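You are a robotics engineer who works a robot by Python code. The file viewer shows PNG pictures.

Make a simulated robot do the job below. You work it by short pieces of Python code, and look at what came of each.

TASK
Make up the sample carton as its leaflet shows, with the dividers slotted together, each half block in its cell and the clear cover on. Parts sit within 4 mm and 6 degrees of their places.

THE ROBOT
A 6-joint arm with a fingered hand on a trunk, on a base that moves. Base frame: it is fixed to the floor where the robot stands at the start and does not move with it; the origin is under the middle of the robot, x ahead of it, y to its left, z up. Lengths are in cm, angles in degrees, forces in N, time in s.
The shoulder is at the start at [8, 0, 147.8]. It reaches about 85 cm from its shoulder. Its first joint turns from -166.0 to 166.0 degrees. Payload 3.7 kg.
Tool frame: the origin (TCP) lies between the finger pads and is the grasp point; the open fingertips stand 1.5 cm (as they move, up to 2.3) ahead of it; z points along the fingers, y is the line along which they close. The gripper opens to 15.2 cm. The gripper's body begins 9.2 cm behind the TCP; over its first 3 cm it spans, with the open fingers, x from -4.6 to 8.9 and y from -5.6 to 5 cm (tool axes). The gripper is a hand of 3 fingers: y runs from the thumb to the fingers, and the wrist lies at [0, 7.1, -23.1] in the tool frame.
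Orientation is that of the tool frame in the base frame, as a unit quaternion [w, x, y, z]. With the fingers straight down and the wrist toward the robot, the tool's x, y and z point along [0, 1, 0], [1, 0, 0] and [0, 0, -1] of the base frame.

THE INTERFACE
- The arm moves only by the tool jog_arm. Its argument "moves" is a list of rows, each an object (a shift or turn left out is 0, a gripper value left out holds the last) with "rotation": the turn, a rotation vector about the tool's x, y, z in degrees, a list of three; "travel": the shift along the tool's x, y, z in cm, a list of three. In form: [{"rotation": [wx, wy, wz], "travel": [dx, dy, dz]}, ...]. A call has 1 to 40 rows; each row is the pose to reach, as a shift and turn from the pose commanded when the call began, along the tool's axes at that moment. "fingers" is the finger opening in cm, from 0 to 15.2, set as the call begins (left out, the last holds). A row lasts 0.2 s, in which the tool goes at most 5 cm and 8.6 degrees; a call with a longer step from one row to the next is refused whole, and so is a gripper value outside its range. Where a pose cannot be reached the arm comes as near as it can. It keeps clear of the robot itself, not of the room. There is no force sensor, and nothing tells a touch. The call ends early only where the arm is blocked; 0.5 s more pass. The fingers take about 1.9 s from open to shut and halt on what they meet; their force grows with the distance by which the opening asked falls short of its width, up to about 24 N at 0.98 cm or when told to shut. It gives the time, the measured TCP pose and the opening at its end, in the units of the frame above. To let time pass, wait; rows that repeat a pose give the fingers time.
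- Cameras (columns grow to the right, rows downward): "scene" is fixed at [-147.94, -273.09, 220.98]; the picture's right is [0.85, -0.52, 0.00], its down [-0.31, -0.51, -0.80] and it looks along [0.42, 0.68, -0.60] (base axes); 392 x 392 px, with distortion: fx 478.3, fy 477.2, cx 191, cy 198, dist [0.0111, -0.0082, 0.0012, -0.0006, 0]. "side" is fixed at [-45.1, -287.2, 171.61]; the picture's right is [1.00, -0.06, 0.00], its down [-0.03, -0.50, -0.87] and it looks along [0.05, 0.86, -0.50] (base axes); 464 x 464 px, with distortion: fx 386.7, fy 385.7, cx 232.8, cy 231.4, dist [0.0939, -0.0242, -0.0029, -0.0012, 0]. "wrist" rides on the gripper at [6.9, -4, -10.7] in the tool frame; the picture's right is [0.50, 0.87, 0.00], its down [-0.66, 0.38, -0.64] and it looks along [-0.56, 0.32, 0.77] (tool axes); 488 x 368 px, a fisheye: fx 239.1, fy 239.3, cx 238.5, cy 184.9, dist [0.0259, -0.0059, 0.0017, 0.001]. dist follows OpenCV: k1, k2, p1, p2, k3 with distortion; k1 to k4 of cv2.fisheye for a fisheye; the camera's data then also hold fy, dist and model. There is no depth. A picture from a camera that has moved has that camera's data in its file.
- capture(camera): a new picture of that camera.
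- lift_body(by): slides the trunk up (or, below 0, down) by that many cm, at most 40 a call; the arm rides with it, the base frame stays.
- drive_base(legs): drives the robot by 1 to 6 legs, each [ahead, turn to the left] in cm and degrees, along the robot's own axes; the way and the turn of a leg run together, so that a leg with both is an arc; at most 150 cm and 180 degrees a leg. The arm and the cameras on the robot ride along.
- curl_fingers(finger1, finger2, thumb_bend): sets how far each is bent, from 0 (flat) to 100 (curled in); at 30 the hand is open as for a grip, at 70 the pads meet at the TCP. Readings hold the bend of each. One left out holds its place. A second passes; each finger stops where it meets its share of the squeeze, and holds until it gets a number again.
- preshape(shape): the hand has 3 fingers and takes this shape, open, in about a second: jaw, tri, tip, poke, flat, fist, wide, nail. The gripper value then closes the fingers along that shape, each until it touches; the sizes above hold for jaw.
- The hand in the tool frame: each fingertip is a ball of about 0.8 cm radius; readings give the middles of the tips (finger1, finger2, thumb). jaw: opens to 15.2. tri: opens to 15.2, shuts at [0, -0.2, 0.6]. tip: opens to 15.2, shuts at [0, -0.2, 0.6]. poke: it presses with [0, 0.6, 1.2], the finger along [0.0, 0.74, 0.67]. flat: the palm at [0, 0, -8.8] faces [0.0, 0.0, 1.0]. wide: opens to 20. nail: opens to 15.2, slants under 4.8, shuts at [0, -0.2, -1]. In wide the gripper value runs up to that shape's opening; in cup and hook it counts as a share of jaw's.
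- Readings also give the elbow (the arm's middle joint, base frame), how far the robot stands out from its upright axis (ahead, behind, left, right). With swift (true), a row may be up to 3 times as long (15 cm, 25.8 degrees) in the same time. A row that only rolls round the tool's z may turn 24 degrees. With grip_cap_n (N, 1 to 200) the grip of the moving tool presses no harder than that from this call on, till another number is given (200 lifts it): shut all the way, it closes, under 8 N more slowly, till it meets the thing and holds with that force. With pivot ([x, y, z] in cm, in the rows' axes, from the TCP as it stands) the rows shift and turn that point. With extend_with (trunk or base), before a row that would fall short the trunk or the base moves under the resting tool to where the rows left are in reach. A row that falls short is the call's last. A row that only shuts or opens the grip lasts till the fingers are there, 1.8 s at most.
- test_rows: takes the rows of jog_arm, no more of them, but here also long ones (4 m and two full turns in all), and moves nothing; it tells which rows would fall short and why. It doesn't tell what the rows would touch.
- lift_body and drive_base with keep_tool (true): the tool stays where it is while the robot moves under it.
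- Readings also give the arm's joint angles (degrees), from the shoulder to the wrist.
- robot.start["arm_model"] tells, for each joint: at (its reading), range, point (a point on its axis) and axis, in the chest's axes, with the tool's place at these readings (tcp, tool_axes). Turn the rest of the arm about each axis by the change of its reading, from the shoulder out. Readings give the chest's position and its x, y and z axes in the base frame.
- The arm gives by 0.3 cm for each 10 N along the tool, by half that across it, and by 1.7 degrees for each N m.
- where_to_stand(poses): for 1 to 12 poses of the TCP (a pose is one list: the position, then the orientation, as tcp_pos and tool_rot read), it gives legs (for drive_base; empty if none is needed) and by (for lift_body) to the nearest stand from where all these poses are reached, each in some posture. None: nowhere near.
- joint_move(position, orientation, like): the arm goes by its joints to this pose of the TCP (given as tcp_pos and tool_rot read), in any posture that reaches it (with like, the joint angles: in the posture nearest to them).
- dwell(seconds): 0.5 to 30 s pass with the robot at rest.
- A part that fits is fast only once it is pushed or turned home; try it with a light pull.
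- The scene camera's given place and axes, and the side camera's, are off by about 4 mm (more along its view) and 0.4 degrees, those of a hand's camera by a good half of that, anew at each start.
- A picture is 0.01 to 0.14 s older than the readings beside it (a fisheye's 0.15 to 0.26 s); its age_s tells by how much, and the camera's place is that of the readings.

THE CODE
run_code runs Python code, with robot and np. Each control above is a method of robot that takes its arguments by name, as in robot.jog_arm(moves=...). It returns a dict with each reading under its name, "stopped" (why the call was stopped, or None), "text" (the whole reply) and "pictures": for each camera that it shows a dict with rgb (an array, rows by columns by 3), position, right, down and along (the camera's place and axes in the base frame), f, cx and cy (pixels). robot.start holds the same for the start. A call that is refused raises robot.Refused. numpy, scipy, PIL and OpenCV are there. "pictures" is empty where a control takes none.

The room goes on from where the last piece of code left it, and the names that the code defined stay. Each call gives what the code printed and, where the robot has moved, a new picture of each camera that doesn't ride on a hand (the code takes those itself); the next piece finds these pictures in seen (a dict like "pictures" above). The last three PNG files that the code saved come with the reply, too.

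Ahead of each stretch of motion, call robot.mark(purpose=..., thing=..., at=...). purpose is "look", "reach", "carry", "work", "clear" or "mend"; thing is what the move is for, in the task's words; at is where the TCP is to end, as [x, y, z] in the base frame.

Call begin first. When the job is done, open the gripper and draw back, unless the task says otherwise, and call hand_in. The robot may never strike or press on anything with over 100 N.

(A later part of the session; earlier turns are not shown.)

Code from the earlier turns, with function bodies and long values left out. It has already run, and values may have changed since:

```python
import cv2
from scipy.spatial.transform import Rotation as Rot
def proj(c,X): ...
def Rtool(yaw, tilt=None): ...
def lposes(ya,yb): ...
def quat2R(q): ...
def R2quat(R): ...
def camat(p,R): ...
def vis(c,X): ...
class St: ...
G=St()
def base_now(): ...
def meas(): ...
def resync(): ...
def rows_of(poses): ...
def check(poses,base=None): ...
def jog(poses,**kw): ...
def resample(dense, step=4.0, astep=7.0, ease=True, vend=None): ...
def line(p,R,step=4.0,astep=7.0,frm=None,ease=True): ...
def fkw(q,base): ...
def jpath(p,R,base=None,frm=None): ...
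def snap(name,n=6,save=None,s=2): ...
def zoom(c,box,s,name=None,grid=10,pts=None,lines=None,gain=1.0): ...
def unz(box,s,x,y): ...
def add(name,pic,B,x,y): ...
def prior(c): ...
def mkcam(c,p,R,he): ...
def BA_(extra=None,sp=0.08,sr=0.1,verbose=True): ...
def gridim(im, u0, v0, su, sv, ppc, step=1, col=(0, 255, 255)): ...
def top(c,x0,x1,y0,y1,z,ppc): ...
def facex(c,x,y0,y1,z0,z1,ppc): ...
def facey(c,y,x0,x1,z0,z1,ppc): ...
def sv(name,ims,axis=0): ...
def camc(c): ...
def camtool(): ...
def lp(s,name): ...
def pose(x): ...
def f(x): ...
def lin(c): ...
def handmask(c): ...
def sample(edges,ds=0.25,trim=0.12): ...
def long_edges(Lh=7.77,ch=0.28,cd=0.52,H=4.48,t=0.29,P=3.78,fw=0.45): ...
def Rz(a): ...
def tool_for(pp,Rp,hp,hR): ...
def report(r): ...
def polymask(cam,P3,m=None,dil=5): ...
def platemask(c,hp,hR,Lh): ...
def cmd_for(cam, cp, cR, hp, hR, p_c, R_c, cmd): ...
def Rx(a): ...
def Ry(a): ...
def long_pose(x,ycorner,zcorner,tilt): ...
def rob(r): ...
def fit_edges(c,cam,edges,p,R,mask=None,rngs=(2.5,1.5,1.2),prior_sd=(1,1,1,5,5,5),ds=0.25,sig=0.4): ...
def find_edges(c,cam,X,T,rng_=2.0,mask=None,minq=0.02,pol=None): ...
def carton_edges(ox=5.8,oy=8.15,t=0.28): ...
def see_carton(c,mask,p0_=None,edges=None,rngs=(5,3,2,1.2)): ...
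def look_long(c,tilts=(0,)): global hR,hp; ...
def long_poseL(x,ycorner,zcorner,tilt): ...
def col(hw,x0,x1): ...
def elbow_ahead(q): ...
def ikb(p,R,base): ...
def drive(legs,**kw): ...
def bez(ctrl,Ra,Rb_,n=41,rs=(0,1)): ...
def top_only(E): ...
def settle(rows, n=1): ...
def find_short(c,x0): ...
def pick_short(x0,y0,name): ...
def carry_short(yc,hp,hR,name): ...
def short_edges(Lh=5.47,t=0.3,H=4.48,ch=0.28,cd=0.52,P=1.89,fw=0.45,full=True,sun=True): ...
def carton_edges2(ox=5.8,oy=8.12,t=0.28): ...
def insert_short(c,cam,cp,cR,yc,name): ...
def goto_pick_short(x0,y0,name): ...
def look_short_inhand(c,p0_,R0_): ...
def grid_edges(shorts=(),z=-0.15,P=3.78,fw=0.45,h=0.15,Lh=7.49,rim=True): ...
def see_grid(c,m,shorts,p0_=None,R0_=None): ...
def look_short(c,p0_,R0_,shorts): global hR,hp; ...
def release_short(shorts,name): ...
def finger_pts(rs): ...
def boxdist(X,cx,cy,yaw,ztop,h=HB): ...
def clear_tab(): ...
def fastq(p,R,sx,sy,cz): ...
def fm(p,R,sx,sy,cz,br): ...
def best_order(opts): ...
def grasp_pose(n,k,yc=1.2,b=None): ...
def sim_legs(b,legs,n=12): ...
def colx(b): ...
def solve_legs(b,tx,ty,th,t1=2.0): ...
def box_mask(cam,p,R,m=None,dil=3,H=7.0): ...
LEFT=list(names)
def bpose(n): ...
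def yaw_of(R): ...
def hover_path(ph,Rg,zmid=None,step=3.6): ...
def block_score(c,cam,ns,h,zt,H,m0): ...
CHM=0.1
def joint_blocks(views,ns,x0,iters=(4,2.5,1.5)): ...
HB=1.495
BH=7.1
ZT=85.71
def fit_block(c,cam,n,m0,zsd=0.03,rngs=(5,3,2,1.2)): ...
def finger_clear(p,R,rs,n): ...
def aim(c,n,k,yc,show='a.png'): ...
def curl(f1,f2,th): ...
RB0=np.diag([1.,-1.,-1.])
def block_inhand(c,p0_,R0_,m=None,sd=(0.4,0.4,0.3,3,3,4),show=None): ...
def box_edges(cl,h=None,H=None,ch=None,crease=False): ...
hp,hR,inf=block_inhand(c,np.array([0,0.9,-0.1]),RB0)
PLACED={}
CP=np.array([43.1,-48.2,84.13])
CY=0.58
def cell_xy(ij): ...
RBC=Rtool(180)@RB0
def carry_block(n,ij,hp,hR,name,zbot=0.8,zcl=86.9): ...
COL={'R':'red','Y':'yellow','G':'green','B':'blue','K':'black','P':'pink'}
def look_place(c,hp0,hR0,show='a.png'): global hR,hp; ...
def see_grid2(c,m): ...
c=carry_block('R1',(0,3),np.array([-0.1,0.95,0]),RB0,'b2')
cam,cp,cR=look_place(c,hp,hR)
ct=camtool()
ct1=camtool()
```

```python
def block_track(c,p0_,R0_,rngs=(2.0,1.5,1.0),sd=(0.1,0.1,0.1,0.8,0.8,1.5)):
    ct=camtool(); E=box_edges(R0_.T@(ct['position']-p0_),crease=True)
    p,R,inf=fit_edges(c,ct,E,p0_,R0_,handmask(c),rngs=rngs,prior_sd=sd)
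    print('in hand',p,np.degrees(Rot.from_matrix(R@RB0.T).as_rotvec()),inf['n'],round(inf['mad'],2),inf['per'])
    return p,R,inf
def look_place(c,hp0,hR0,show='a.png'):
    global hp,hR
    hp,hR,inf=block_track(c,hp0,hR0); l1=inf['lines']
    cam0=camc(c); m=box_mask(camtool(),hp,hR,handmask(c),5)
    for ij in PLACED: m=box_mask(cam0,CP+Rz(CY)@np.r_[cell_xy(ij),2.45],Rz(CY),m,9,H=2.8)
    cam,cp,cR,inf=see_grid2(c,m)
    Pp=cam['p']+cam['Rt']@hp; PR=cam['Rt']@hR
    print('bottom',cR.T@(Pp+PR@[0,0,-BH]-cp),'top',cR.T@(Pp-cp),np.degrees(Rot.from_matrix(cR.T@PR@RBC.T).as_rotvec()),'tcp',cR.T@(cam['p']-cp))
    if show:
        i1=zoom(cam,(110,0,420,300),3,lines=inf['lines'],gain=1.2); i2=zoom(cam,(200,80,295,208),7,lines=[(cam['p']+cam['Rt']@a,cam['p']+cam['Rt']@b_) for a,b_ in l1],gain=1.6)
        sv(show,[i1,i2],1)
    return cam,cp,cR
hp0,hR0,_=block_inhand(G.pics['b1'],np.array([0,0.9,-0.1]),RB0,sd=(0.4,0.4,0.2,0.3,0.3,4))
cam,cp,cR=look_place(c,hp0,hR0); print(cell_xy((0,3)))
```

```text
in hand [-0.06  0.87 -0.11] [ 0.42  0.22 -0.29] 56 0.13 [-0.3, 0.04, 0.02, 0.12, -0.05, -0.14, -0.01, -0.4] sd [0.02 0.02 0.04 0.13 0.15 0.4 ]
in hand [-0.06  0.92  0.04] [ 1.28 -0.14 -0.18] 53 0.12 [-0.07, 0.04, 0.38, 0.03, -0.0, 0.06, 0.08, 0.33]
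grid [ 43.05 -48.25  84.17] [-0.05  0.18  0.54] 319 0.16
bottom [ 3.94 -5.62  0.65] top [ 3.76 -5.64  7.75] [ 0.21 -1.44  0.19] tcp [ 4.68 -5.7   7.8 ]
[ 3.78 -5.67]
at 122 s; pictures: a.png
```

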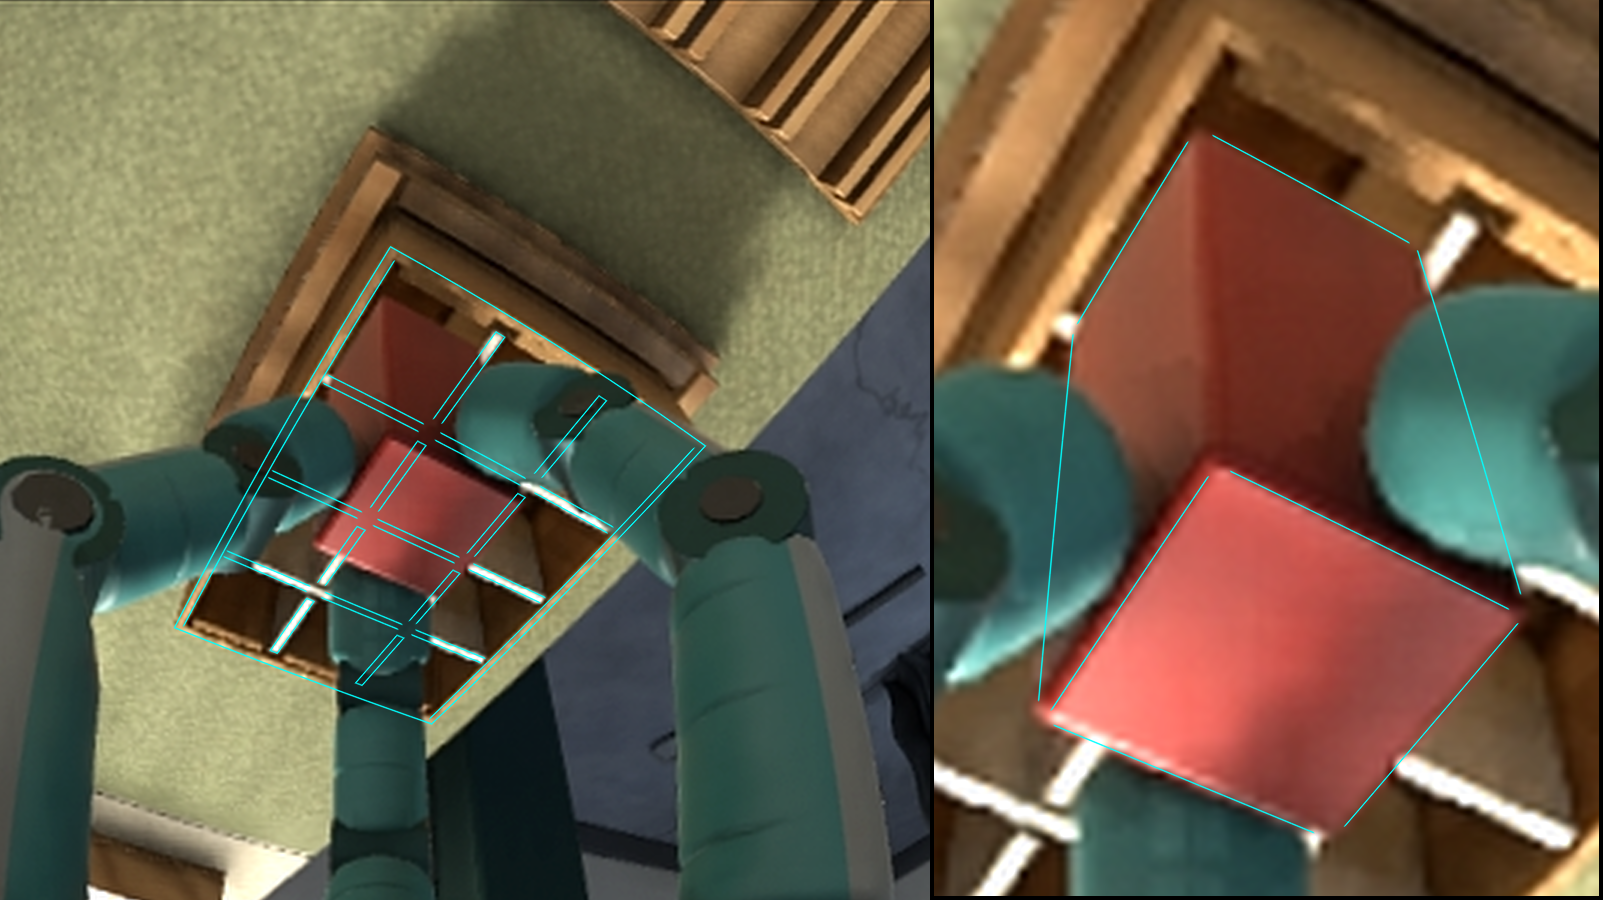

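```python
def lower_block(c,cam,cp,cR,ij,ztop,name,dxy=(0,0)):
    z0=(cR.T@(cam['p']+cam['Rt']@hp-cp))[2]
    zs=[z0-0.35,z0-1.0,z0-1.9]; z=z0-1.9
    while z-1.2>ztop+0.5: z-=1.2; zs.append(z)
    zs+=[ztop+0.35,ztop] if z-ztop>0.6 else [ztop]
    rows=[cmd_for(cam,cp,cR,hp,hR,np.r_[cell_xy(ij)+dxy,z],RBC,c['cmd']) for z in zs]
    print(len(rows),check(rows)); jog(rows+[rows[-1]]); print(G.last['fingertips'])
    return snap(name,n=6)
c=lower_block(c,cam,cp,cR,(0,3),2.47,'b3')
cam,cp,cR=look_place(c,hp,hR)
```

```text
7 28.652274367667275
t 123.2 stopped None tcp [ 47.94 -53.97  86.54] err [ 0.05 -0.01 -0.18] rot err [-0.03  0.1   0.26] open 2.04 bend [60.0, 60.0, 66.0] q [84.0, 25.9, 0.0, 52.3, 39.5, -76.3, 87.8] cz 147.8
[[2.18, 1.31, 0.89], [-2.24, 1.32, 0.85], [0.05, -1.53, 0.62]]
in hand [-0.08  0.92  0.09] [ 2.27 -0.66 -0.03] 48 0.15 [-0.04, 0.03, 0.17, 0.09, 0.08, -0.03, 0.42, -0.0]
grid [ 43.04 -48.23  83.89] [0.15 0.16 0.69] 439 0.18
bottom [ 4.04 -5.61 -4.47] top [ 3.92 -5.65  2.63] [ 0.31 -0.93 -0.05] tcp [ 4.85 -5.74  2.7 ]
at 123 s; pictures: scene, side, a.png
```

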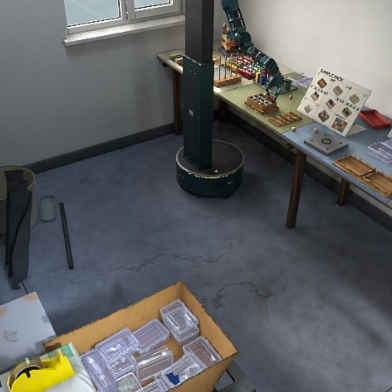

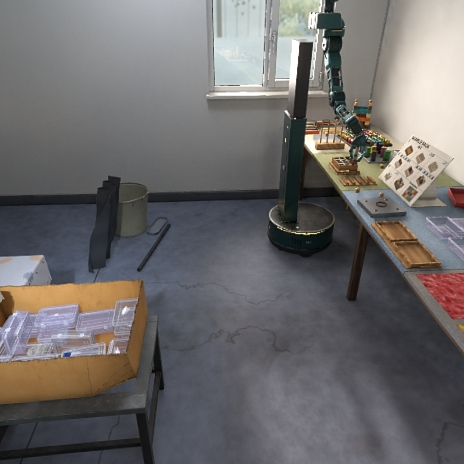

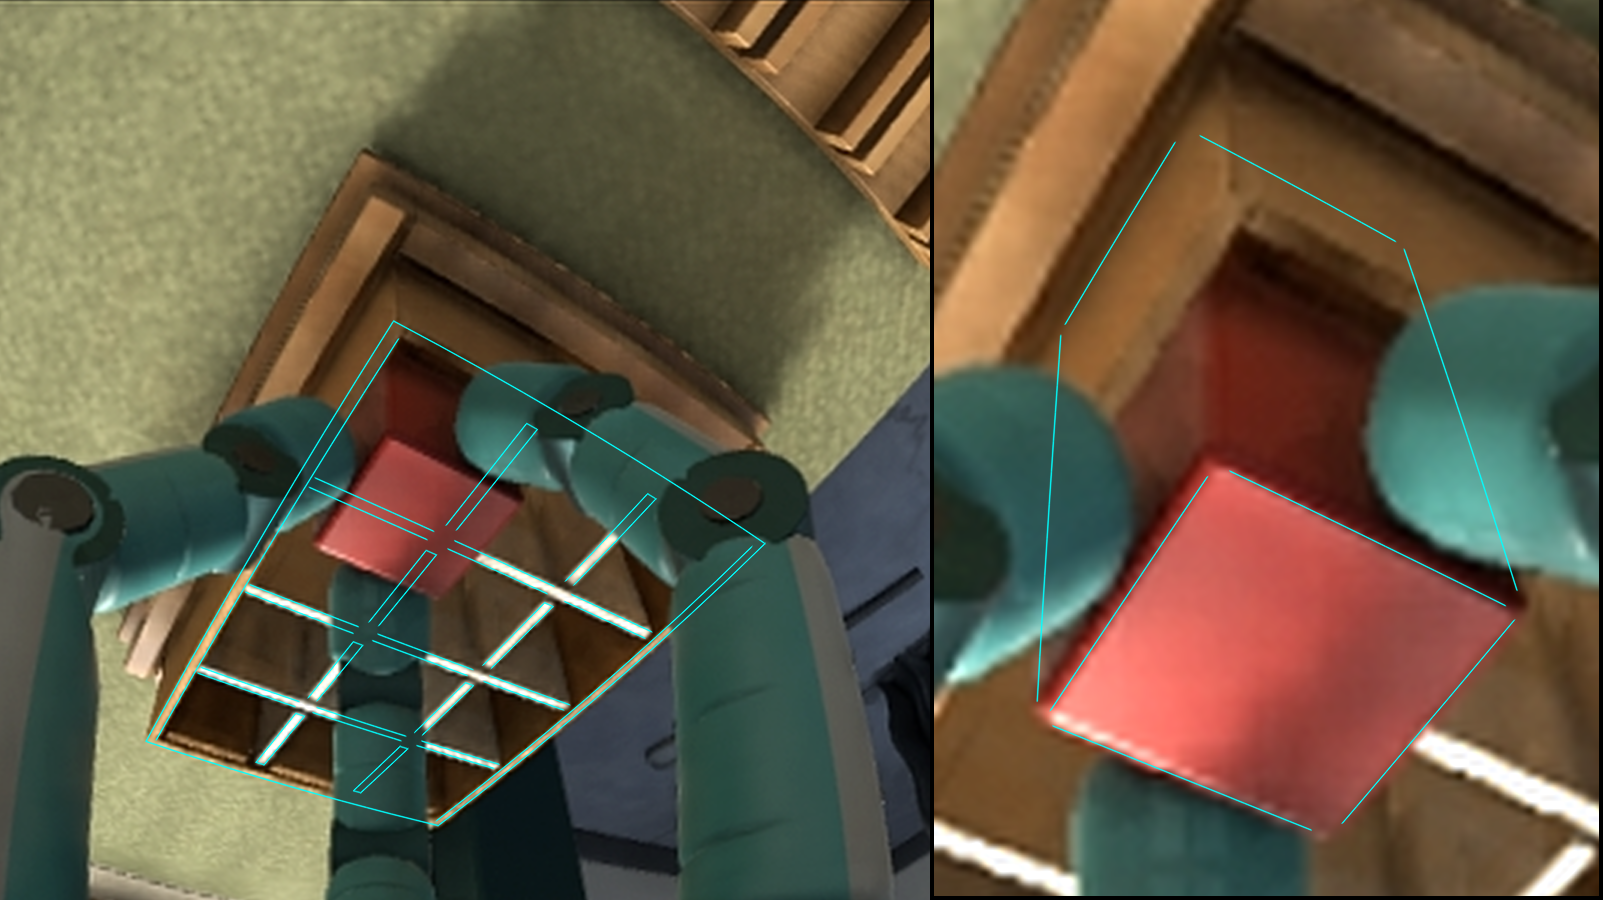

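```python
def release_block(n,ij):
    robot.mark(purpose='clear',thing=COL[n[0]]+' half block',at=[float(v) for v in G.p+[0,0,3]])
    curl(58.6,58.6,65); PLACED[ij]=n
def goto_block(n,k,yc,name,hov=2.6):
    pg,Rg=grasp_pose(n,k,yc); pg[2]=ZT+0.2; ph=pg+[0,0,hov]
    robot.mark(purpose='reach',thing=COL[n[0]]+' half block',at=[float(v) for v in pg])
    a=G.p; up1=np.array([a[0],a[1],max(a[2]+0.8,88.2)]); dirn=(ph-a)*[1,1,0]; dirn/=np.linalg.norm(dirn)
    dense=[(a,G.R)]+bez([up1,up1+[0,0,2.2],ph+[0,0,2.5]-dirn*4,ph+[0,0,1.8],ph],G.R,Rg,n=61,rs=(0.08,0.88))
    rows=settle(resample(dense,step=3.8,astep=8)); print(len(rows),check(rows))
    tx=robot.test_rows(moves=rows_of(rows))['text']
    if not tx.startswith('every'): print(tx); return None
    jog(rows); print(G.last['fingertips'])
    return snap(name,n=8)
release_block('R1',(0,3))
c=snap('b4',n=4); zoom(c,(150,40,400,260),3,'b.png',gain=1.3)
c=goto_block('Y2',2,0.9,'y0')
if c is not None:
    pg,Rg=aim(c,'Y2',2,0.9); print(pg,G.p)
    for yc in (0.7,0.9,1.1): print(yc,finger_clear(*grasp_pose('Y2',2,yc),(3.0,3.0,1.75),'Y2'))
```

```text
t 124.4 stopped None tcp [ 47.99 -53.91  86.68] err [ 0.1   0.05 -0.04] rot err [-0.11  0.02  0.1 ] open 2.87 bend [57.0, 57.0, 65.0] q [84.0, 25.8, 0.0, 52.5, 39.5, -76.4, 87.8] cz 147.8
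[[2.85, 1.63, 0.77], [-2.7, 1.54, 0.68], [-0.01, -1.76, 0.63]]
14 1.592267268255796
t 127.5 stopped None tcp [ 71.38 -26.08  88.24] err [ 0.19  0.04 -0.27] rot err [ 0.25  0.05 -0.19] open 2.84 bend [58.0, 58.0, 65.0] q [25.8, 2.9, 0.0, 89.3, 6.4, -52.8, 170.3] cz 147.8
[[2.71, 1.52, 0.68], [-2.72, 1.57, 0.63], [-0.01, -1.76, 0.63]]
Y2 seen [ 70.24 -25.81  85.68] -15.1 map [ 70.32 -25.87 -16.48] 53 0.12 [-0.31, 0.09, 0.02, 0.07, 0.02, -0.17]
[ 70.92 -26.09  85.96] [ 71.19 -26.12  88.51]
0.7 {'G1': 0.06, 'P1': 0.03, 'P2': 0.67}
0.9 {'G1': 0.25, 'P1': -0.01, 'P2': 0.53}
1.1 {'G1': 0.44, 'P1': -0.04, 'P2': 0.39}
at 128 s; pictures: scene, side, b.png, a.png
```

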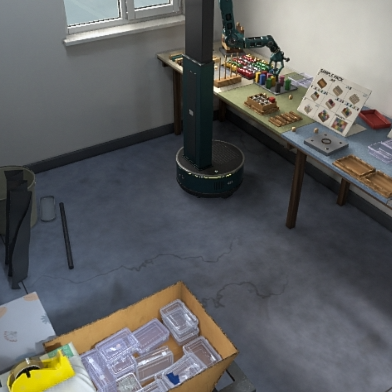

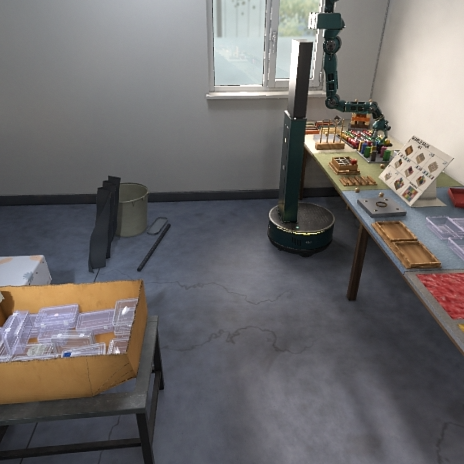

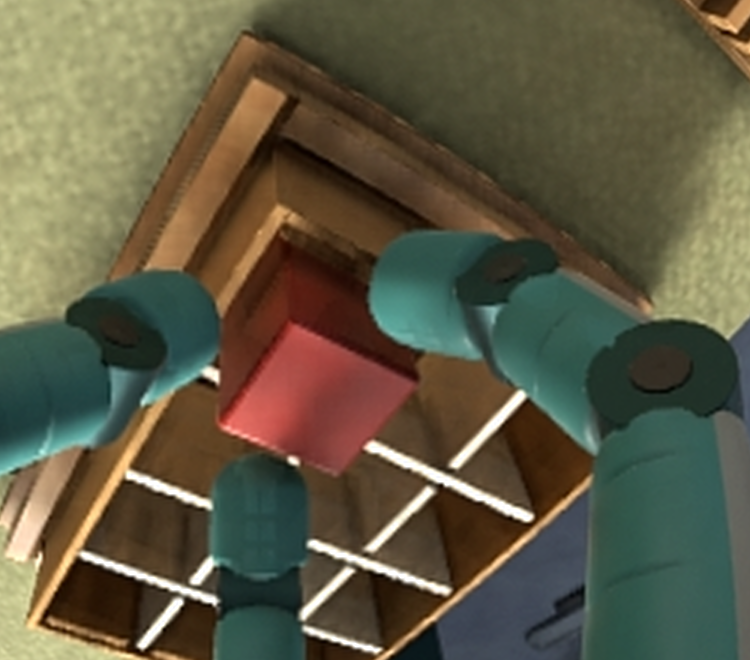

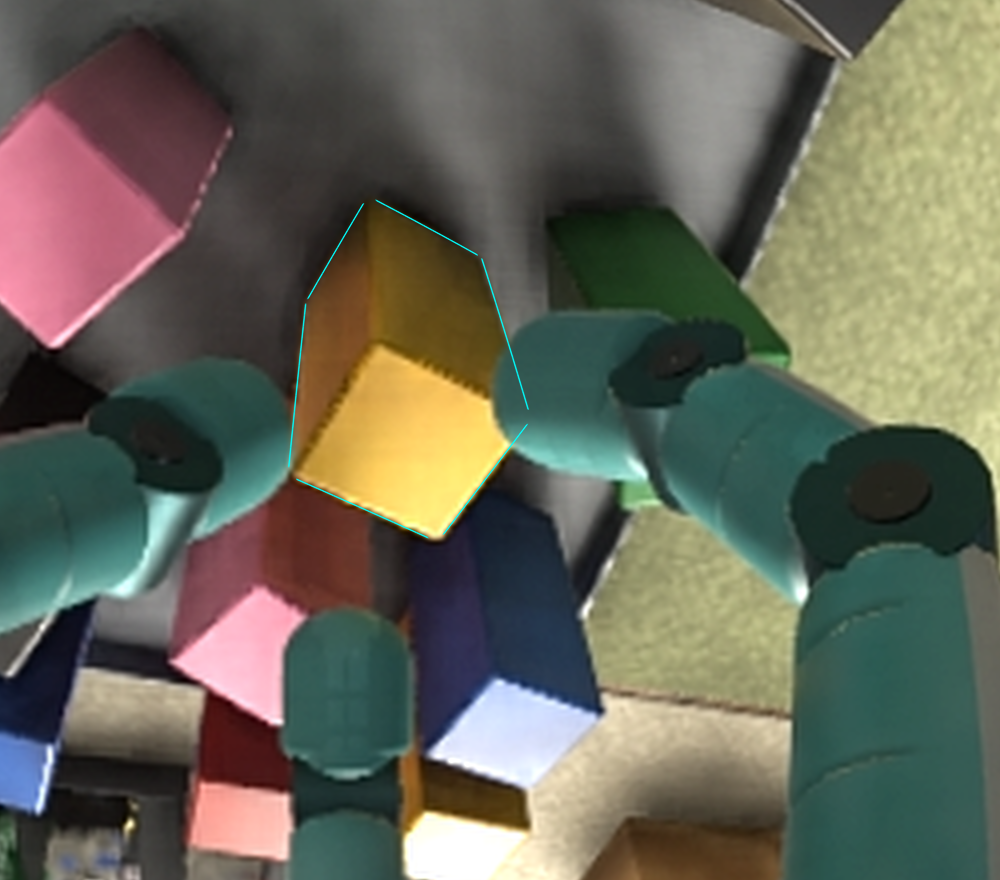

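```python
GD=0.42
def grab(pg,Rg,yc,name):
    jog([(G.p+(pg-G.p)*np.array([a,a,b_]),Rg) for a,b_ in ((1,0.28),(1,0.62),(1,0.9),(1,1))])
    curl(70,70,70-(2.3-yc-0.15-0.8)/0.19)
    c=snap(name,n=6)
    hp0,hR0,inf=block_inhand(c,np.array([0,yc,0.6-GD]),RB0,sd=(0.4,0.4,0.2,0.3,0.3,4))
    ct=camtool(); ct['rgb']=c['rgb']; sv('a.png',[zoom(ct,(110,0,420,300),3,gain=1.2),zoom(ct,(200,80,295,208),7,lines=inf['lines'],gain=1.5)],1)
    return c,hp0,hR0
pg,Rg=aim(c,'Y2',2,0.9,show=None); pg=pg+0.1*Rg[:,0]
c,hp0,hR0=grab(pg,Rg,0.9,'y1')
```

```text
Y2 seen [ 70.24 -25.81  85.68] -15.1 map [ 70.32 -25.87 -16.48] 53 0.12 [-0.31, 0.09, 0.02, 0.07, 0.02, -0.17]
t 128.7 stopped None tcp [ 70.96 -26.12  86.07] err [ 0.06  0.07 -0.07] rot err [-0.1   0.04 -0.06] open 2.84 bend [58.0, 58.0, 65.0] q [25.9, 2.5, 0.0, 84.8, 7.8, -47.8, 167.3] cz 147.8
t 129.9 stopped None tcp [ 70.95 -26.13  86.07] err [ 0.05  0.06 -0.07] rot err [-0.03 -0.06 -0.06] open 1.99 bend [60.0, 60.0, 67.0] q [26.0, 2.5, 0.0, 84.9, 7.8, -47.8, 167.3] cz 147.81
[[2.21, 1.36, 0.97], [-2.21, 1.37, 0.98], [0.04, -1.39, 0.6]]
in hand [-0.07  0.96  0.4 ] [ 0.79 -0.   -0.77] 55 0.13 [-0.37, 0.16, -0.01, 0.07, -0.0, -0.13, -0.19, -0.16] sd [0.02 0.02 0.04 0.14 0.14 0.4 ]
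at 130 s; pictures: scene, side, a.png
```

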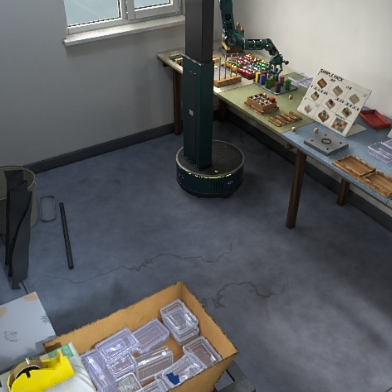

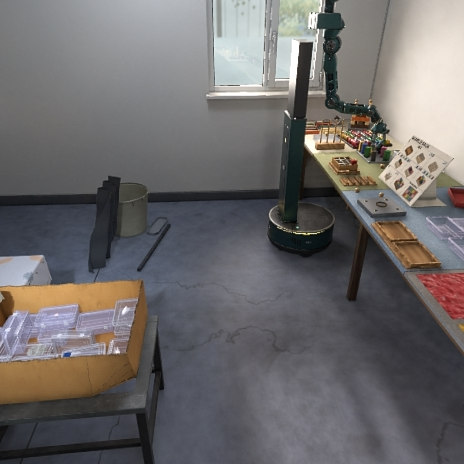

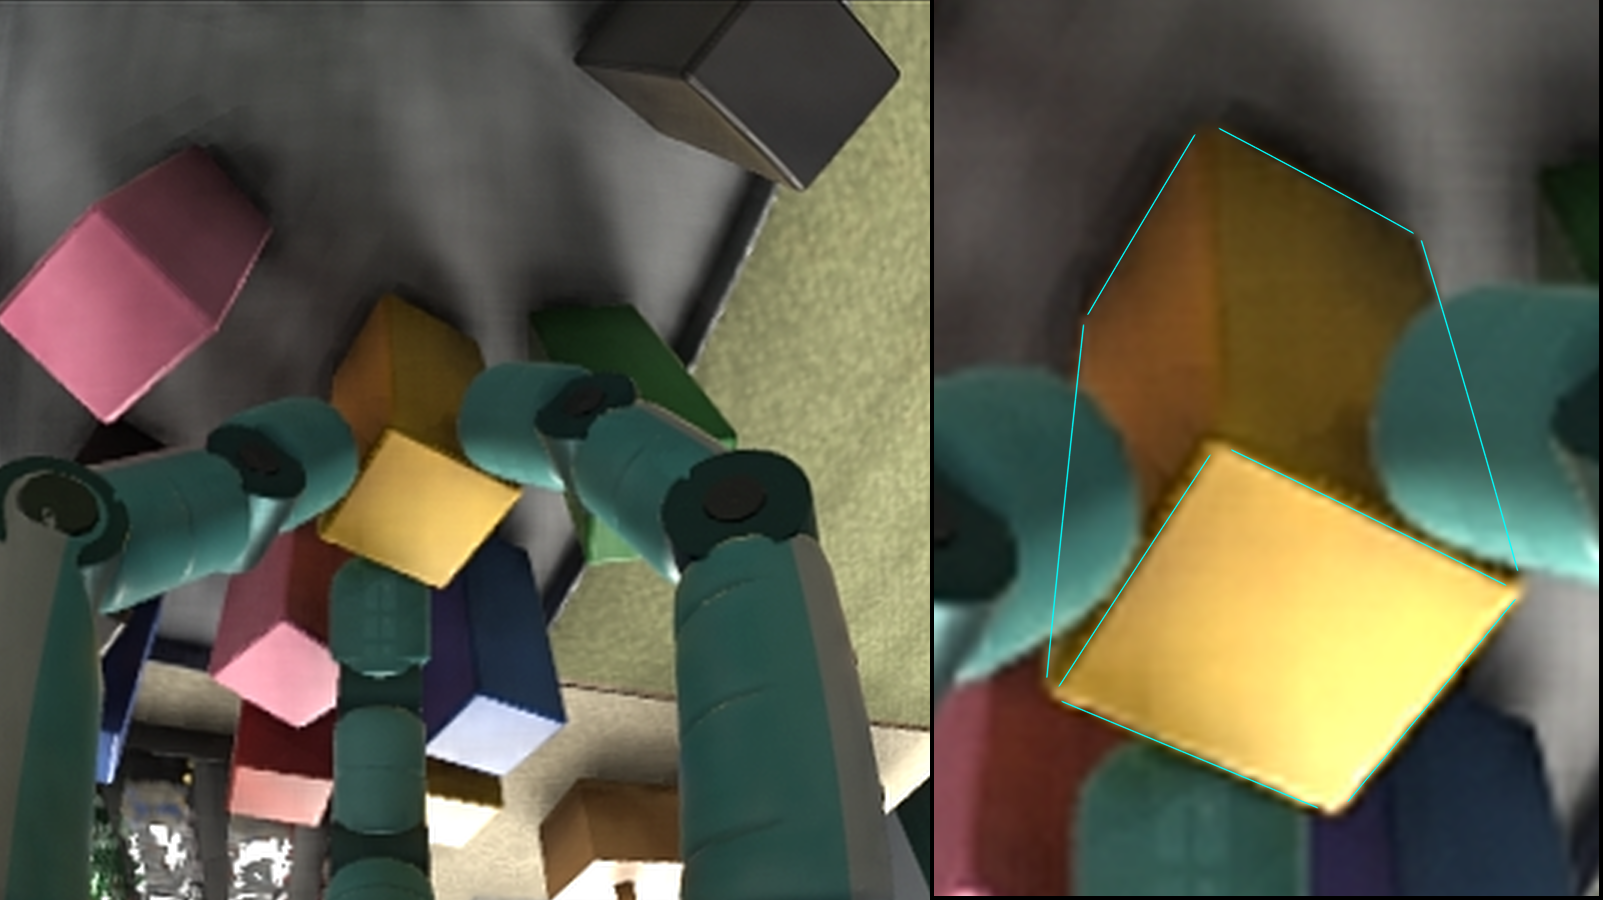

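```python
def block_inhand(c,p0_,R0_,m=None,sd=(0.3,0.3,0.02,0.25,0.25,4)):
    ct=camtool(); m=handmask(c) if m is None else m; best=None
    E=box_edges(R0_.T@(ct['position']-p0_),crease=True)
    for off in ([0,0,0],[0.15,0,0],[-0.15,0,0],[0,0.2,0],[0,-0.2,0]):
        t=fit_edges(c,ct,E,np.array(p0_)+off,R0_,m,rngs=(5,3,2,1.5),prior_sd=sd,sig=0.7)
        s_=np.mean([min(abs(v),1.5) if v is not None else 0.7 for v in t[2]['per']])-0.003*t[2]['n']
        if best is None or s_<best[0]: best=(s_,)+t
    _,p,R,inf=best
    print('in hand',p,np.degrees(Rot.from_matrix(R@RB0.T).as_rotvec()),inf['n'],round(inf['mad'],2),inf['per'])
    return p,R,inf
def block_track(c,p0_,R0_,rngs=(2.0,1.5,1.2),sd=(0.1,0.1,0.02,0.6,0.6,1.5)):
    ct=camtool(); E=box_edges(R0_.T@(ct['position']-p0_),crease=True)
    p,R,inf=fit_edges(c,ct,E,p0_,R0_,handmask(c),rngs=rngs,prior_sd=sd,sig=0.7)
    print('in hand',p,np.degrees(Rot.from_matrix(R@RB0.T).as_rotvec()),inf['n'],round(inf['mad'],2),inf['per'])
    return p,R,inf
def carry_block(n,ij,hp,hR,name,zbot=0.8,zcl=87.0,pre=0.0):
    pt,Rt=tool_for(CP+Rz(CY)@np.r_[cell_xy(ij),zbot+BH],Rz(CY)@RBC,hp,hR)
    robot.mark(purpose='carry',thing=COL[n[0]]+' half block',at=[float(pt[0]),float(pt[1]),88.0])
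    a=G.p; zc=zcl+BH+hp[2]; Ra=G.R; bc=a+Ra@hp
    R1=Rz(pre)@Ra; up1=bc+[0,0,zc-2.2-a[2]]-R1@hp; dirn=(pt-a)*[1,1,0]; dirn/=np.linalg.norm(dirn)
    d1=[(bc+[0,0,(zc-2.2-a[2])*t]-Rz(pre*t)@Ra@hp,Rz(pre*t)@Ra) for t in np.linspace(0,1,8)][:-1]
    zt=max(zc+0.3,pt[2]+1.0)
    d2=bez([up1,up1+[0,0,2.6],up1+[0,0,2.8]+dirn*1.0,np.r_[pt[:2],zt]-dirn*5,np.r_[pt[:2],zt+0.3],np.r_[pt[:2],zt+0.3],np.r_[pt[:2],zt-0.3]],R1,Rt,n=61,rs=(0.05,0.8))
    d3=[(np.r_[pt[:2],z],Rt) for z in np.linspace(zt-0.3,pt[2],5)[1:]]
    rows=settle(resample(d1+d2+d3,step=3.4,astep=8)); print(len(rows),check(rows))
    tx=robot.test_rows(moves=rows_of(rows))['text']
    if not tx.startswith('every'): print(tx); return None
    jog(rows); print(G.last['fingertips']); LEFT.remove(n)
    return snap(name,n=8)
hp0,hR0,inf=block_inhand(c,np.array([0,0.9,0.24]),RB0)
c=carry_block('Y2',(0,2),hp0,RB0,'y2',pre=7)
if c is not None: cam,cp,cR=look_place(c,hp0,hR0); print(cell_xy((0,2)))
```

```text
in hand [0.01 0.88 0.25] [ 0.32 -0.16 -0.85] 53 0.18 [-0.98, 0.14, 0.1, 0.08, 0.11, -0.75, -0.46, 0.13]
16 7.145396058041683
t 133.4 stopped None tcp [ 47.67 -50.3   92.25] err [-0.11 -0.27 -0.03] rot err [ 0.    0.   -0.09] open 1.97 bend [60.0, 59.0, 67.0] q [84.6, 16.0, 0.0, 80.2, 39.7, -90.7, 98.9] cz 147.8
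[[2.21, 1.36, 0.97], [-2.17, 1.3, 0.99], [0.04, -1.39, 0.6]]
in hand [0.09 0.8  0.26] [ 0.1   0.12 -0.38] 36 0.21 [-0.32, 0.35, 0.13, 0.01, 0.04, -0.11, 0.63, -0.1]
grid [ 43.12 -48.31  84.23] [0.05 0.09 0.55] 294 0.17
bottom [ 3.75 -2.02  0.67] top [ 3.72 -2.    7.77] [-0.17 -0.23  0.3 ] tcp [ 4.52 -1.91  8.03]
[ 3.78 -1.89]
at 133 s; pictures: scene, side, a.png
```

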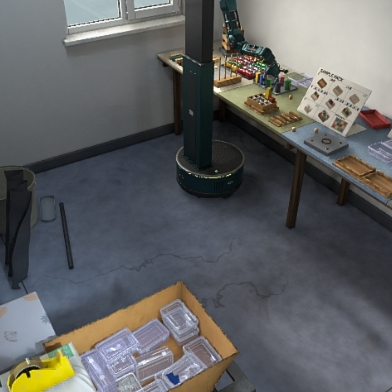

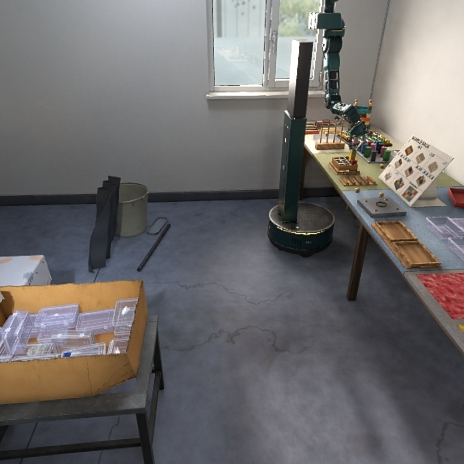

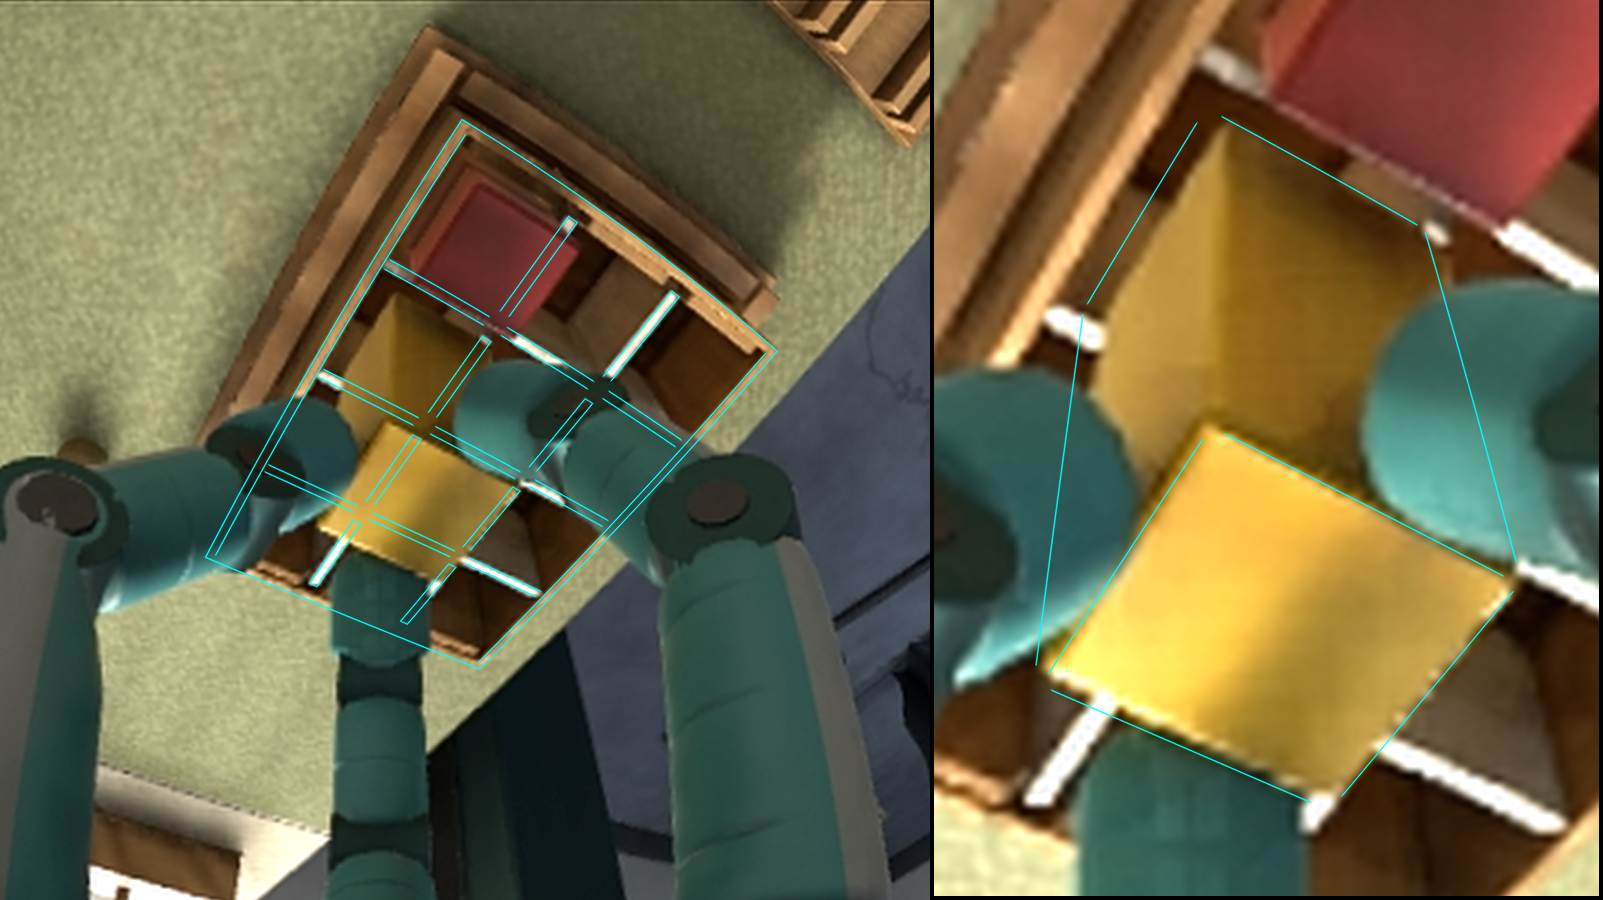

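```python
def colour_map(c,p,R):
    ct=camtool(); im=cv2.GaussianBlur(c['rgb'].astype(np.float32),(0,0),0.5)+4
    ch=im/im.sum(2,keepdims=True); lu=np.log(im.sum(2))
    best=np.full(lu.shape,1e9)
    pts=[[x,y,0] for x in (-0.8,0,0.8) for y in (-0.8,0,0.8)]+[[HB,y,z] for y in (0.9,0.3) for z in (-3.2,-4.5,-5.6)]+[[x,HB,z] for x in (0.9,0.3) for z in (-3.2,-4.5,-5.6)]
    hmk=handmask(c)
    for u,v in np.round(proj(ct,p+np.array(pts)@R.T)).astype(int):
        if hmk[v,u]: continue
        best=np.minimum(best,(np.linalg.norm(ch-ch[v,u],axis=2)/0.045)**2+((lu-lu[v,u])/0.45)**2)
    return np.exp(-0.5*best)
def block_track(c,p0_,R0_,sd=(0.25,0.25,0.2,3,1.5,2.5)):
    ct=camtool(); cm=colour_map(c,p0_,R0_); cc={'lin':np.dstack([cm]*3)}
    E=[]
    for e in box_edges(R0_.T@(ct['position']-p0_)):
        mid=(e[0]+e[1])/2; inw=np.array([0,0,-BH/2])-mid; t=(e[1]-e[0]); inw-=t*(inw@t)/(t@t); E.append((e[0],e[1],inw/np.linalg.norm(inw),e[3]))
    p,R,inf=fit_edges(cc,ct,E,p0_,R0_,handmask(c),rngs=(6,4,2.5),prior_sd=sd,sig=0.7)
    print('  by colour',p,np.degrees(Rot.from_matrix(R@RB0.T).as_rotvec()),inf['n'],inf['per'])
    E=box_edges(R.T@(ct['position']-p),crease=True)
    p,R,inf=fit_edges(c,ct,E,p,R,handmask(c),rngs=(1.6,1.3),prior_sd=(0.08,0.08,0.08,0.6,0.6,1.5),sig=0.7)
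    print('in hand',p,np.degrees(Rot.from_matrix(R@RB0.T).as_rotvec()),inf['n'],round(inf['mad'],2),inf['per'])
    return p,R,inf
_=block_track(G.pics['y1'],hp0,hR0); _=block_track(G.pics['b2'],np.array([-0.06,0.87,-0.1]),RB0)
cam,cp,cR=look_place(c,hp0,hR0); print(cell_xy((0,2)))
```

```text
by colour [-0.01  0.95  0.3 ] [ 0.41 -0.87 -0.58] 39 [0.05, -0.31, -0.22, -0.14, -1.52, 0.72]
in hand [-0.05  0.96  0.38] [ 0.91 -0.13 -0.77] 57 0.15 [-0.25, 0.03, 0.16, 0.22, -0.02, -0.15, -0.13, -0.03]
  by colour [ 0.08  0.92 -0.03] [ 1.61 -0.99  1.09] 42 [0.07, -0.18, 0.06, -0.52, -0.52, -0.42]
in hand [-0.03  0.91  0.  ] [ 1.26 -0.29  0.05] 51 0.14 [-0.11, 0.02, 0.39, 0.19, 0.03, -0.06, 0.5, 0.28]
  by colour [0.12 0.84 0.32] [-1.32 -0.1   0.1 ] 37 [0.09, -0.04, 0.11, -0.16, 0.45, 0.68]
in hand [0.04 0.83 0.39] [-1.9   0.22 -0.37] 47 0.21 [0.09, 0.07, 0.11, 0.3, 0.12, -0.76, 0.73, 0.11]
grid [ 43.12 -48.31  84.23] [0.05 0.08 0.55] 298 0.17
bottom [ 3.47 -1.98  0.54] top [ 3.69 -1.95  7.64] [-0.27  1.78  0.29] tcp [ 4.52 -1.91  8.03]
[ 3.78 -1.89]
at 133 s; pictures: a.png
```

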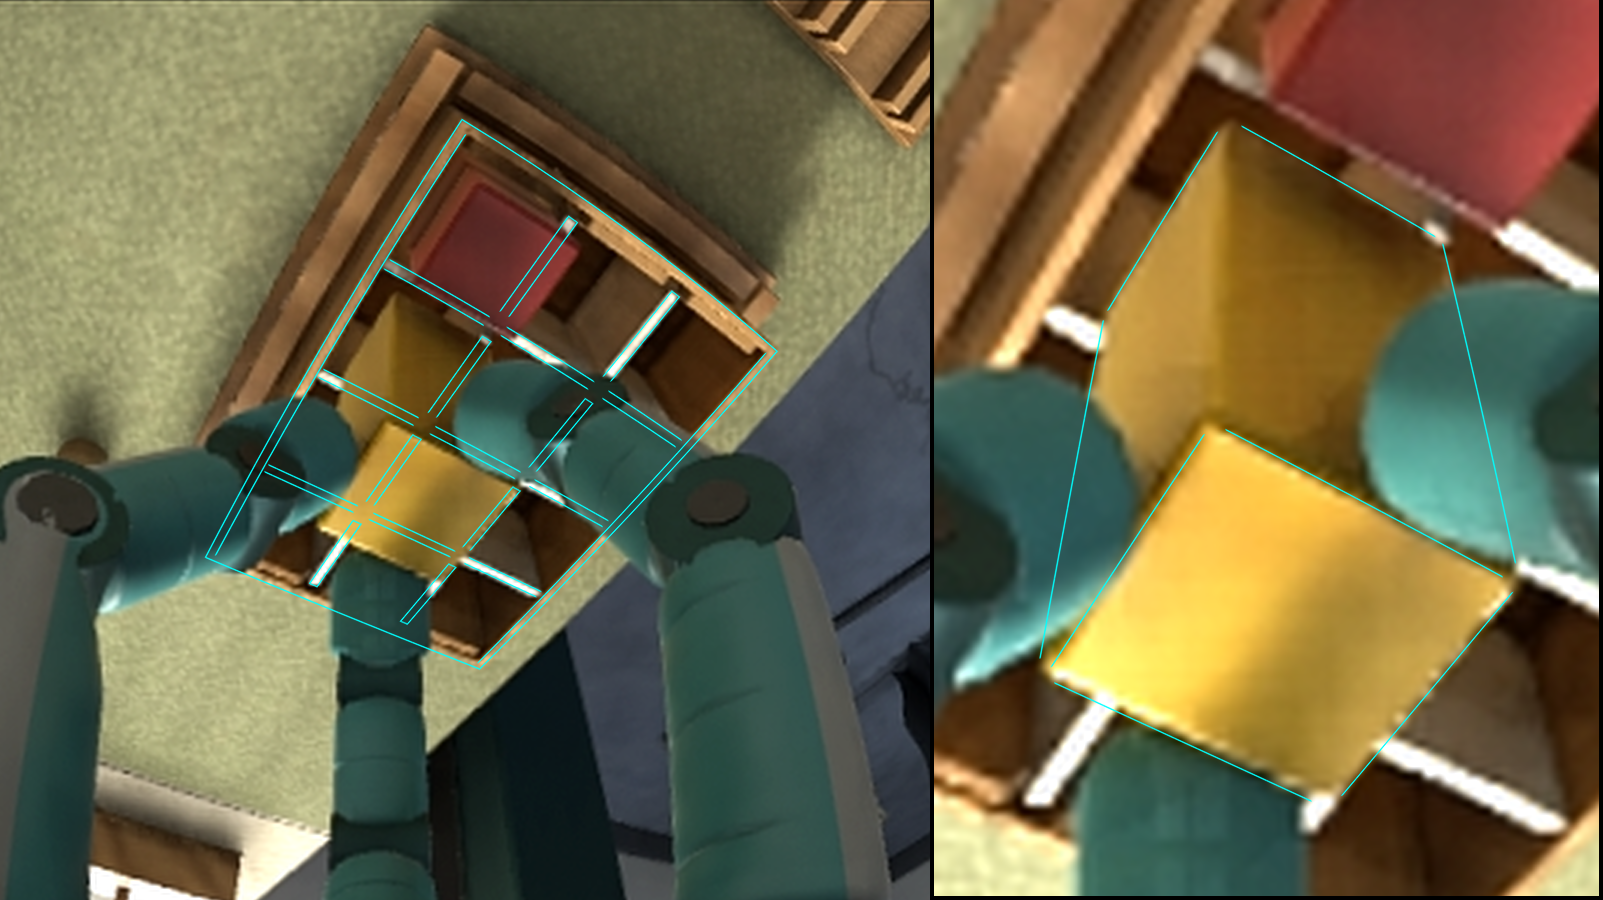

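```python
def seat_check(c,cam,cp,cR,ijs,m,zsd=0.3):
    out={}; L_=[]
    for ij in ijs:
        p=cp+cR@np.r_[cell_xy(ij),2.45]; mm=m
        E=[e for e in box_edges(cR.T@(cam['position']-p),H=2.3,crease=True) if e[0][2]>-1 or e[1][2]>-1]
        best=None
        for off in ([0,0,0],[0.15,0.15,0],[-0.15,0.15,0],[0.15,-0.15,0],[-0.15,-0.15,0]):
            t=fit_edges(c,cam,E,p+off,cR,mm,rngs=(4,2.5,1.5),prior_sd=(0.3,0.3,zsd,0.1,0.1,4),sig=0.6)
            s_=np.mean([min(abs(v),1.2) for v in t[2]['per'] if v is not None] or [9])-0.004*t[2]['n']
            if best is None or s_<best[0]: best=(s_,)+t
        _,p,R,inf=best; q=cR.T@(p-cp); print(' ',ij,PLACED.get(ij),'off',q[:2]-cell_xy(ij),'z',round(q[2],2),'yaw',round(yaw_of(cR.T@R),1),inf['n'],round(inf['mad'],2)); L_+=inf['lines']
    return L_
seat_check(c,cam,cp,cR,[(0,3)],box_mask(camtool(),hp,hR,handmask(c),5))
def drop_height(): return 2.45+0.92+max(t[2] for t in G.last['fingertips'])-hp[2]
print(drop_height())
c=lower_block(c,cam,cp,cR,(0,2),drop_height(),'y3')
def look_in(c,show='a.png'):
    cam0=camc(c); m=box_mask(camtool(),hp,hR,handmask(c),5)
    for ij in PLACED: m=box_mask(cam0,CP+Rz(CY)@np.r_[cell_xy(ij),2.45],Rz(CY),m,9,H=2.8)
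    cam,cp,cR,inf=see_grid2(c,m); ct=camtool()
    E=[e for e in box_edges(hR.T@(ct['position']-hp),H=3.5,crease=True) if e[0][2]>-1 or e[1][2]>-1]
    p,R,i2=fit_edges(c,ct,E,hp,hR,handmask(c),rngs=(3,2,1.3),prior_sd=(0.15,0.15,0.1,0.5,0.5,2),sig=0.7)
    print('in hand',p,np.degrees(Rot.from_matrix(R@RB0.T).as_rotvec()),round(i2['mad'],2))
    Pp=cam['p']+cam['Rt']@p; PR=cam['Rt']@R
    print('top',cR.T@(Pp-cp),np.degrees(Rot.from_matrix(cR.T@PR@RBC.T).as_rotvec()),'tcp',cR.T@(cam['p']-cp))
    if show: zoom(cam,(130,10,400,280),3.5,show,gain=1.3,lines=[(cam['p']+cam['Rt']@a,cam['p']+cam['Rt']@b_) for a,b_ in i2['lines']])
    return cR.T@(Pp-cp)
look_in(c);
```

```text
(0, 3) R1 off [ 0.27 -0.17] z 2.57 yaw 0.3 52 0.18
3.9738626304289633
5 24.89742396291932
t 134.7 stopped None tcp [ 47.78 -50.07  88.41] err [-0.07 -0.09 -0.23] rot err [-0.2  -0.09  0.19] open 1.97 bend [60.0, 59.0, 67.0] q [85.4, 16.3, 0.0, 71.0, 41.9, -84.3, 92.5] cz 147.8
[[2.21, 1.36, 0.97], [-2.17, 1.3, 0.99], [0.04, -1.39, 0.6]]
grid [ 43.06 -48.33  84.01] [-0.04  0.22  0.65] 374 0.2
in hand [0.02 0.84 0.46] [-1.97  0.61 -1.14] 0.2
top [ 3.9  -1.71  3.97] [-0.48 -0.11  0.92] tcp [ 4.73 -1.7   4.46]
at 135 s; pictures: scene, side, a.png
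```

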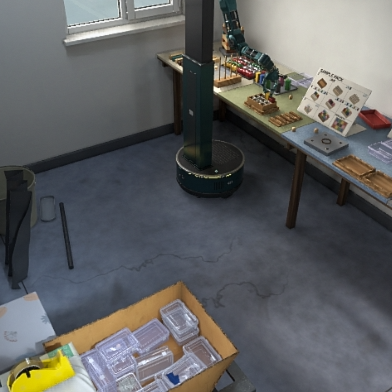

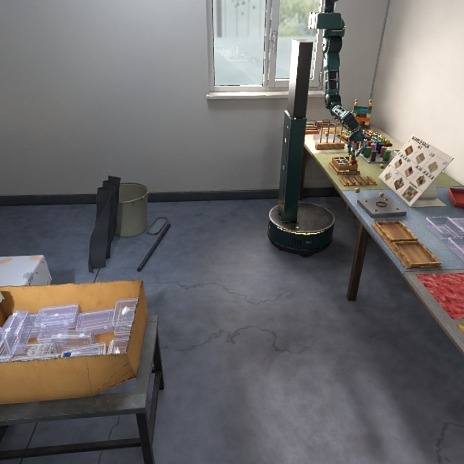

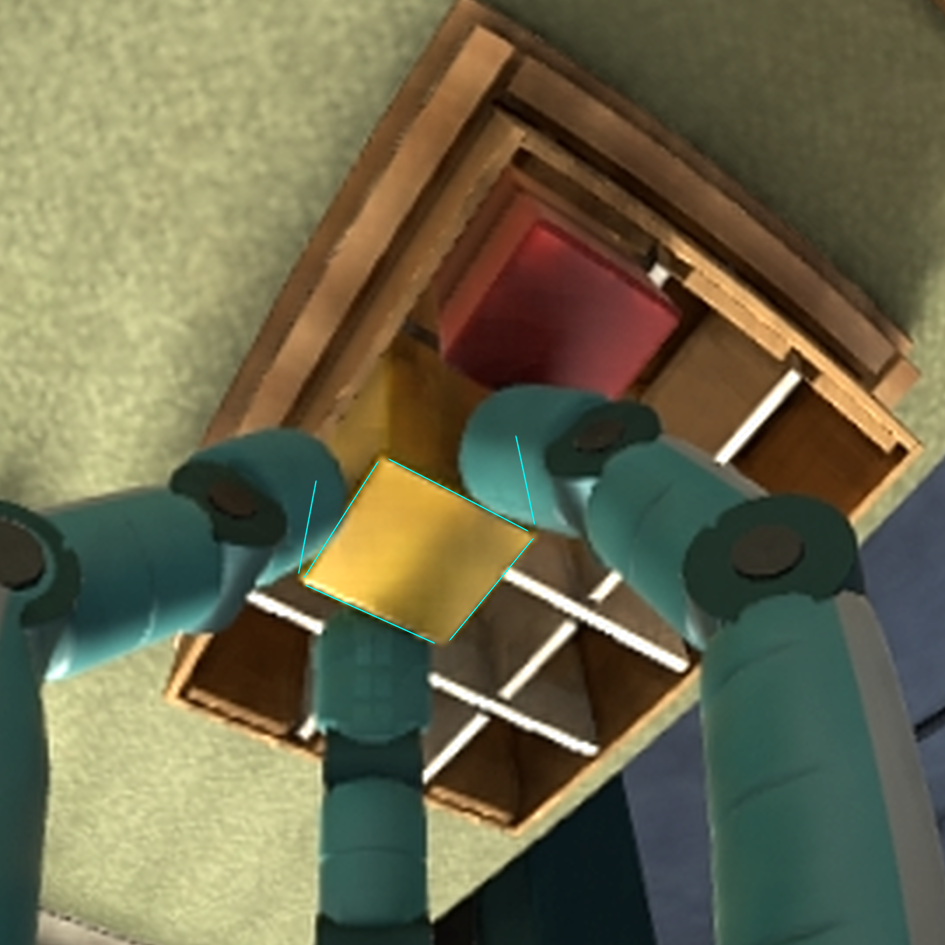

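```python
def after_release(name,ijs,show='b.png'):
    c=snap(name,n=6); m=handmask(c); cam0=camc(c); mg=m
    for ij in PLACED: mg=box_mask(cam0,CP+Rz(CY)@np.r_[cell_xy(ij),2.45],Rz(CY),mg,9,H=2.8)
    cam,cp,cR,inf=see_grid2(c,mg); L_=seat_check(c,cam,cp,cR,ijs,m,zsd=0.15)
    zoom(cam,(130,10,400,280),3,show,gain=1.3,lines=L_)
release_block('Y2',(0,2)); after_release('y4',[(0,2),(0,3)])
for yc in (0.9,1.1,1.25): print(yc,finger_clear(*grasp_pose('B2',3,yc),(3.1,3.1,1.75),'B2'))
c=goto_block('B2',3,1.2,'u0')
if c is not None: pg,Rg=aim(c,'B2',3,1.2); print(pg,G.p)
```

```text
t 135.9 stopped None tcp [ 47.75 -50.05  88.43] err [-0.1  -0.07 -0.21] rot err [-0.2  -0.09  0.19] open 3.01 bend [56.0, 56.0, 65.0] q [85.4, 16.3, 0.0, 71.1, 41.9, -84.3, 92.5] cz 147.8
[[2.85, 1.69, 0.9], [-2.83, 1.64, 0.81], [0.04, -1.85, 0.65]]
grid [ 43.01 -48.33  84.13] [0.14 0.16 0.59] 415 0.17
  (0, 2) Y2 off [-0.22 -0.08] z 2.22 yaw 0.3 45 0.24
  (0, 3) R1 off [ 0.35 -0.15] z 2.58 yaw 0.4 46 0.14
0.9 {'R2': 0.51}
1.1 {'R2': 0.5}
1.25 {'R2': 0.51}
18 21.344605236734168
t 139.6 stopped None tcp [ 77.65 -14.15  88.26] err [-0.03 -0.02 -0.25] rot err [0.   0.11 0.15] open 2.82 bend [58.0, 58.0, 65.0] q [14.8, 24.2, 0.0, 58.6, 39.1, -91.5, 77.1] cz 147.8
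[[2.81, 1.64, 0.76], [-2.74, 1.57, 0.58], [0.04, -1.85, 0.65]]
B2 seen [ 77.6  -15.25  85.67] -6.5 map [ 77.63 -15.33  -2.56] 48 0.18 [-0.13, 0.38, 0.4, -0.07, 0.12, 0.15]
[ 77.67 -14.13  86.11] [ 77.68 -14.13  88.51]
at 140 s; pictures: scene, side, b.png, a.png
```

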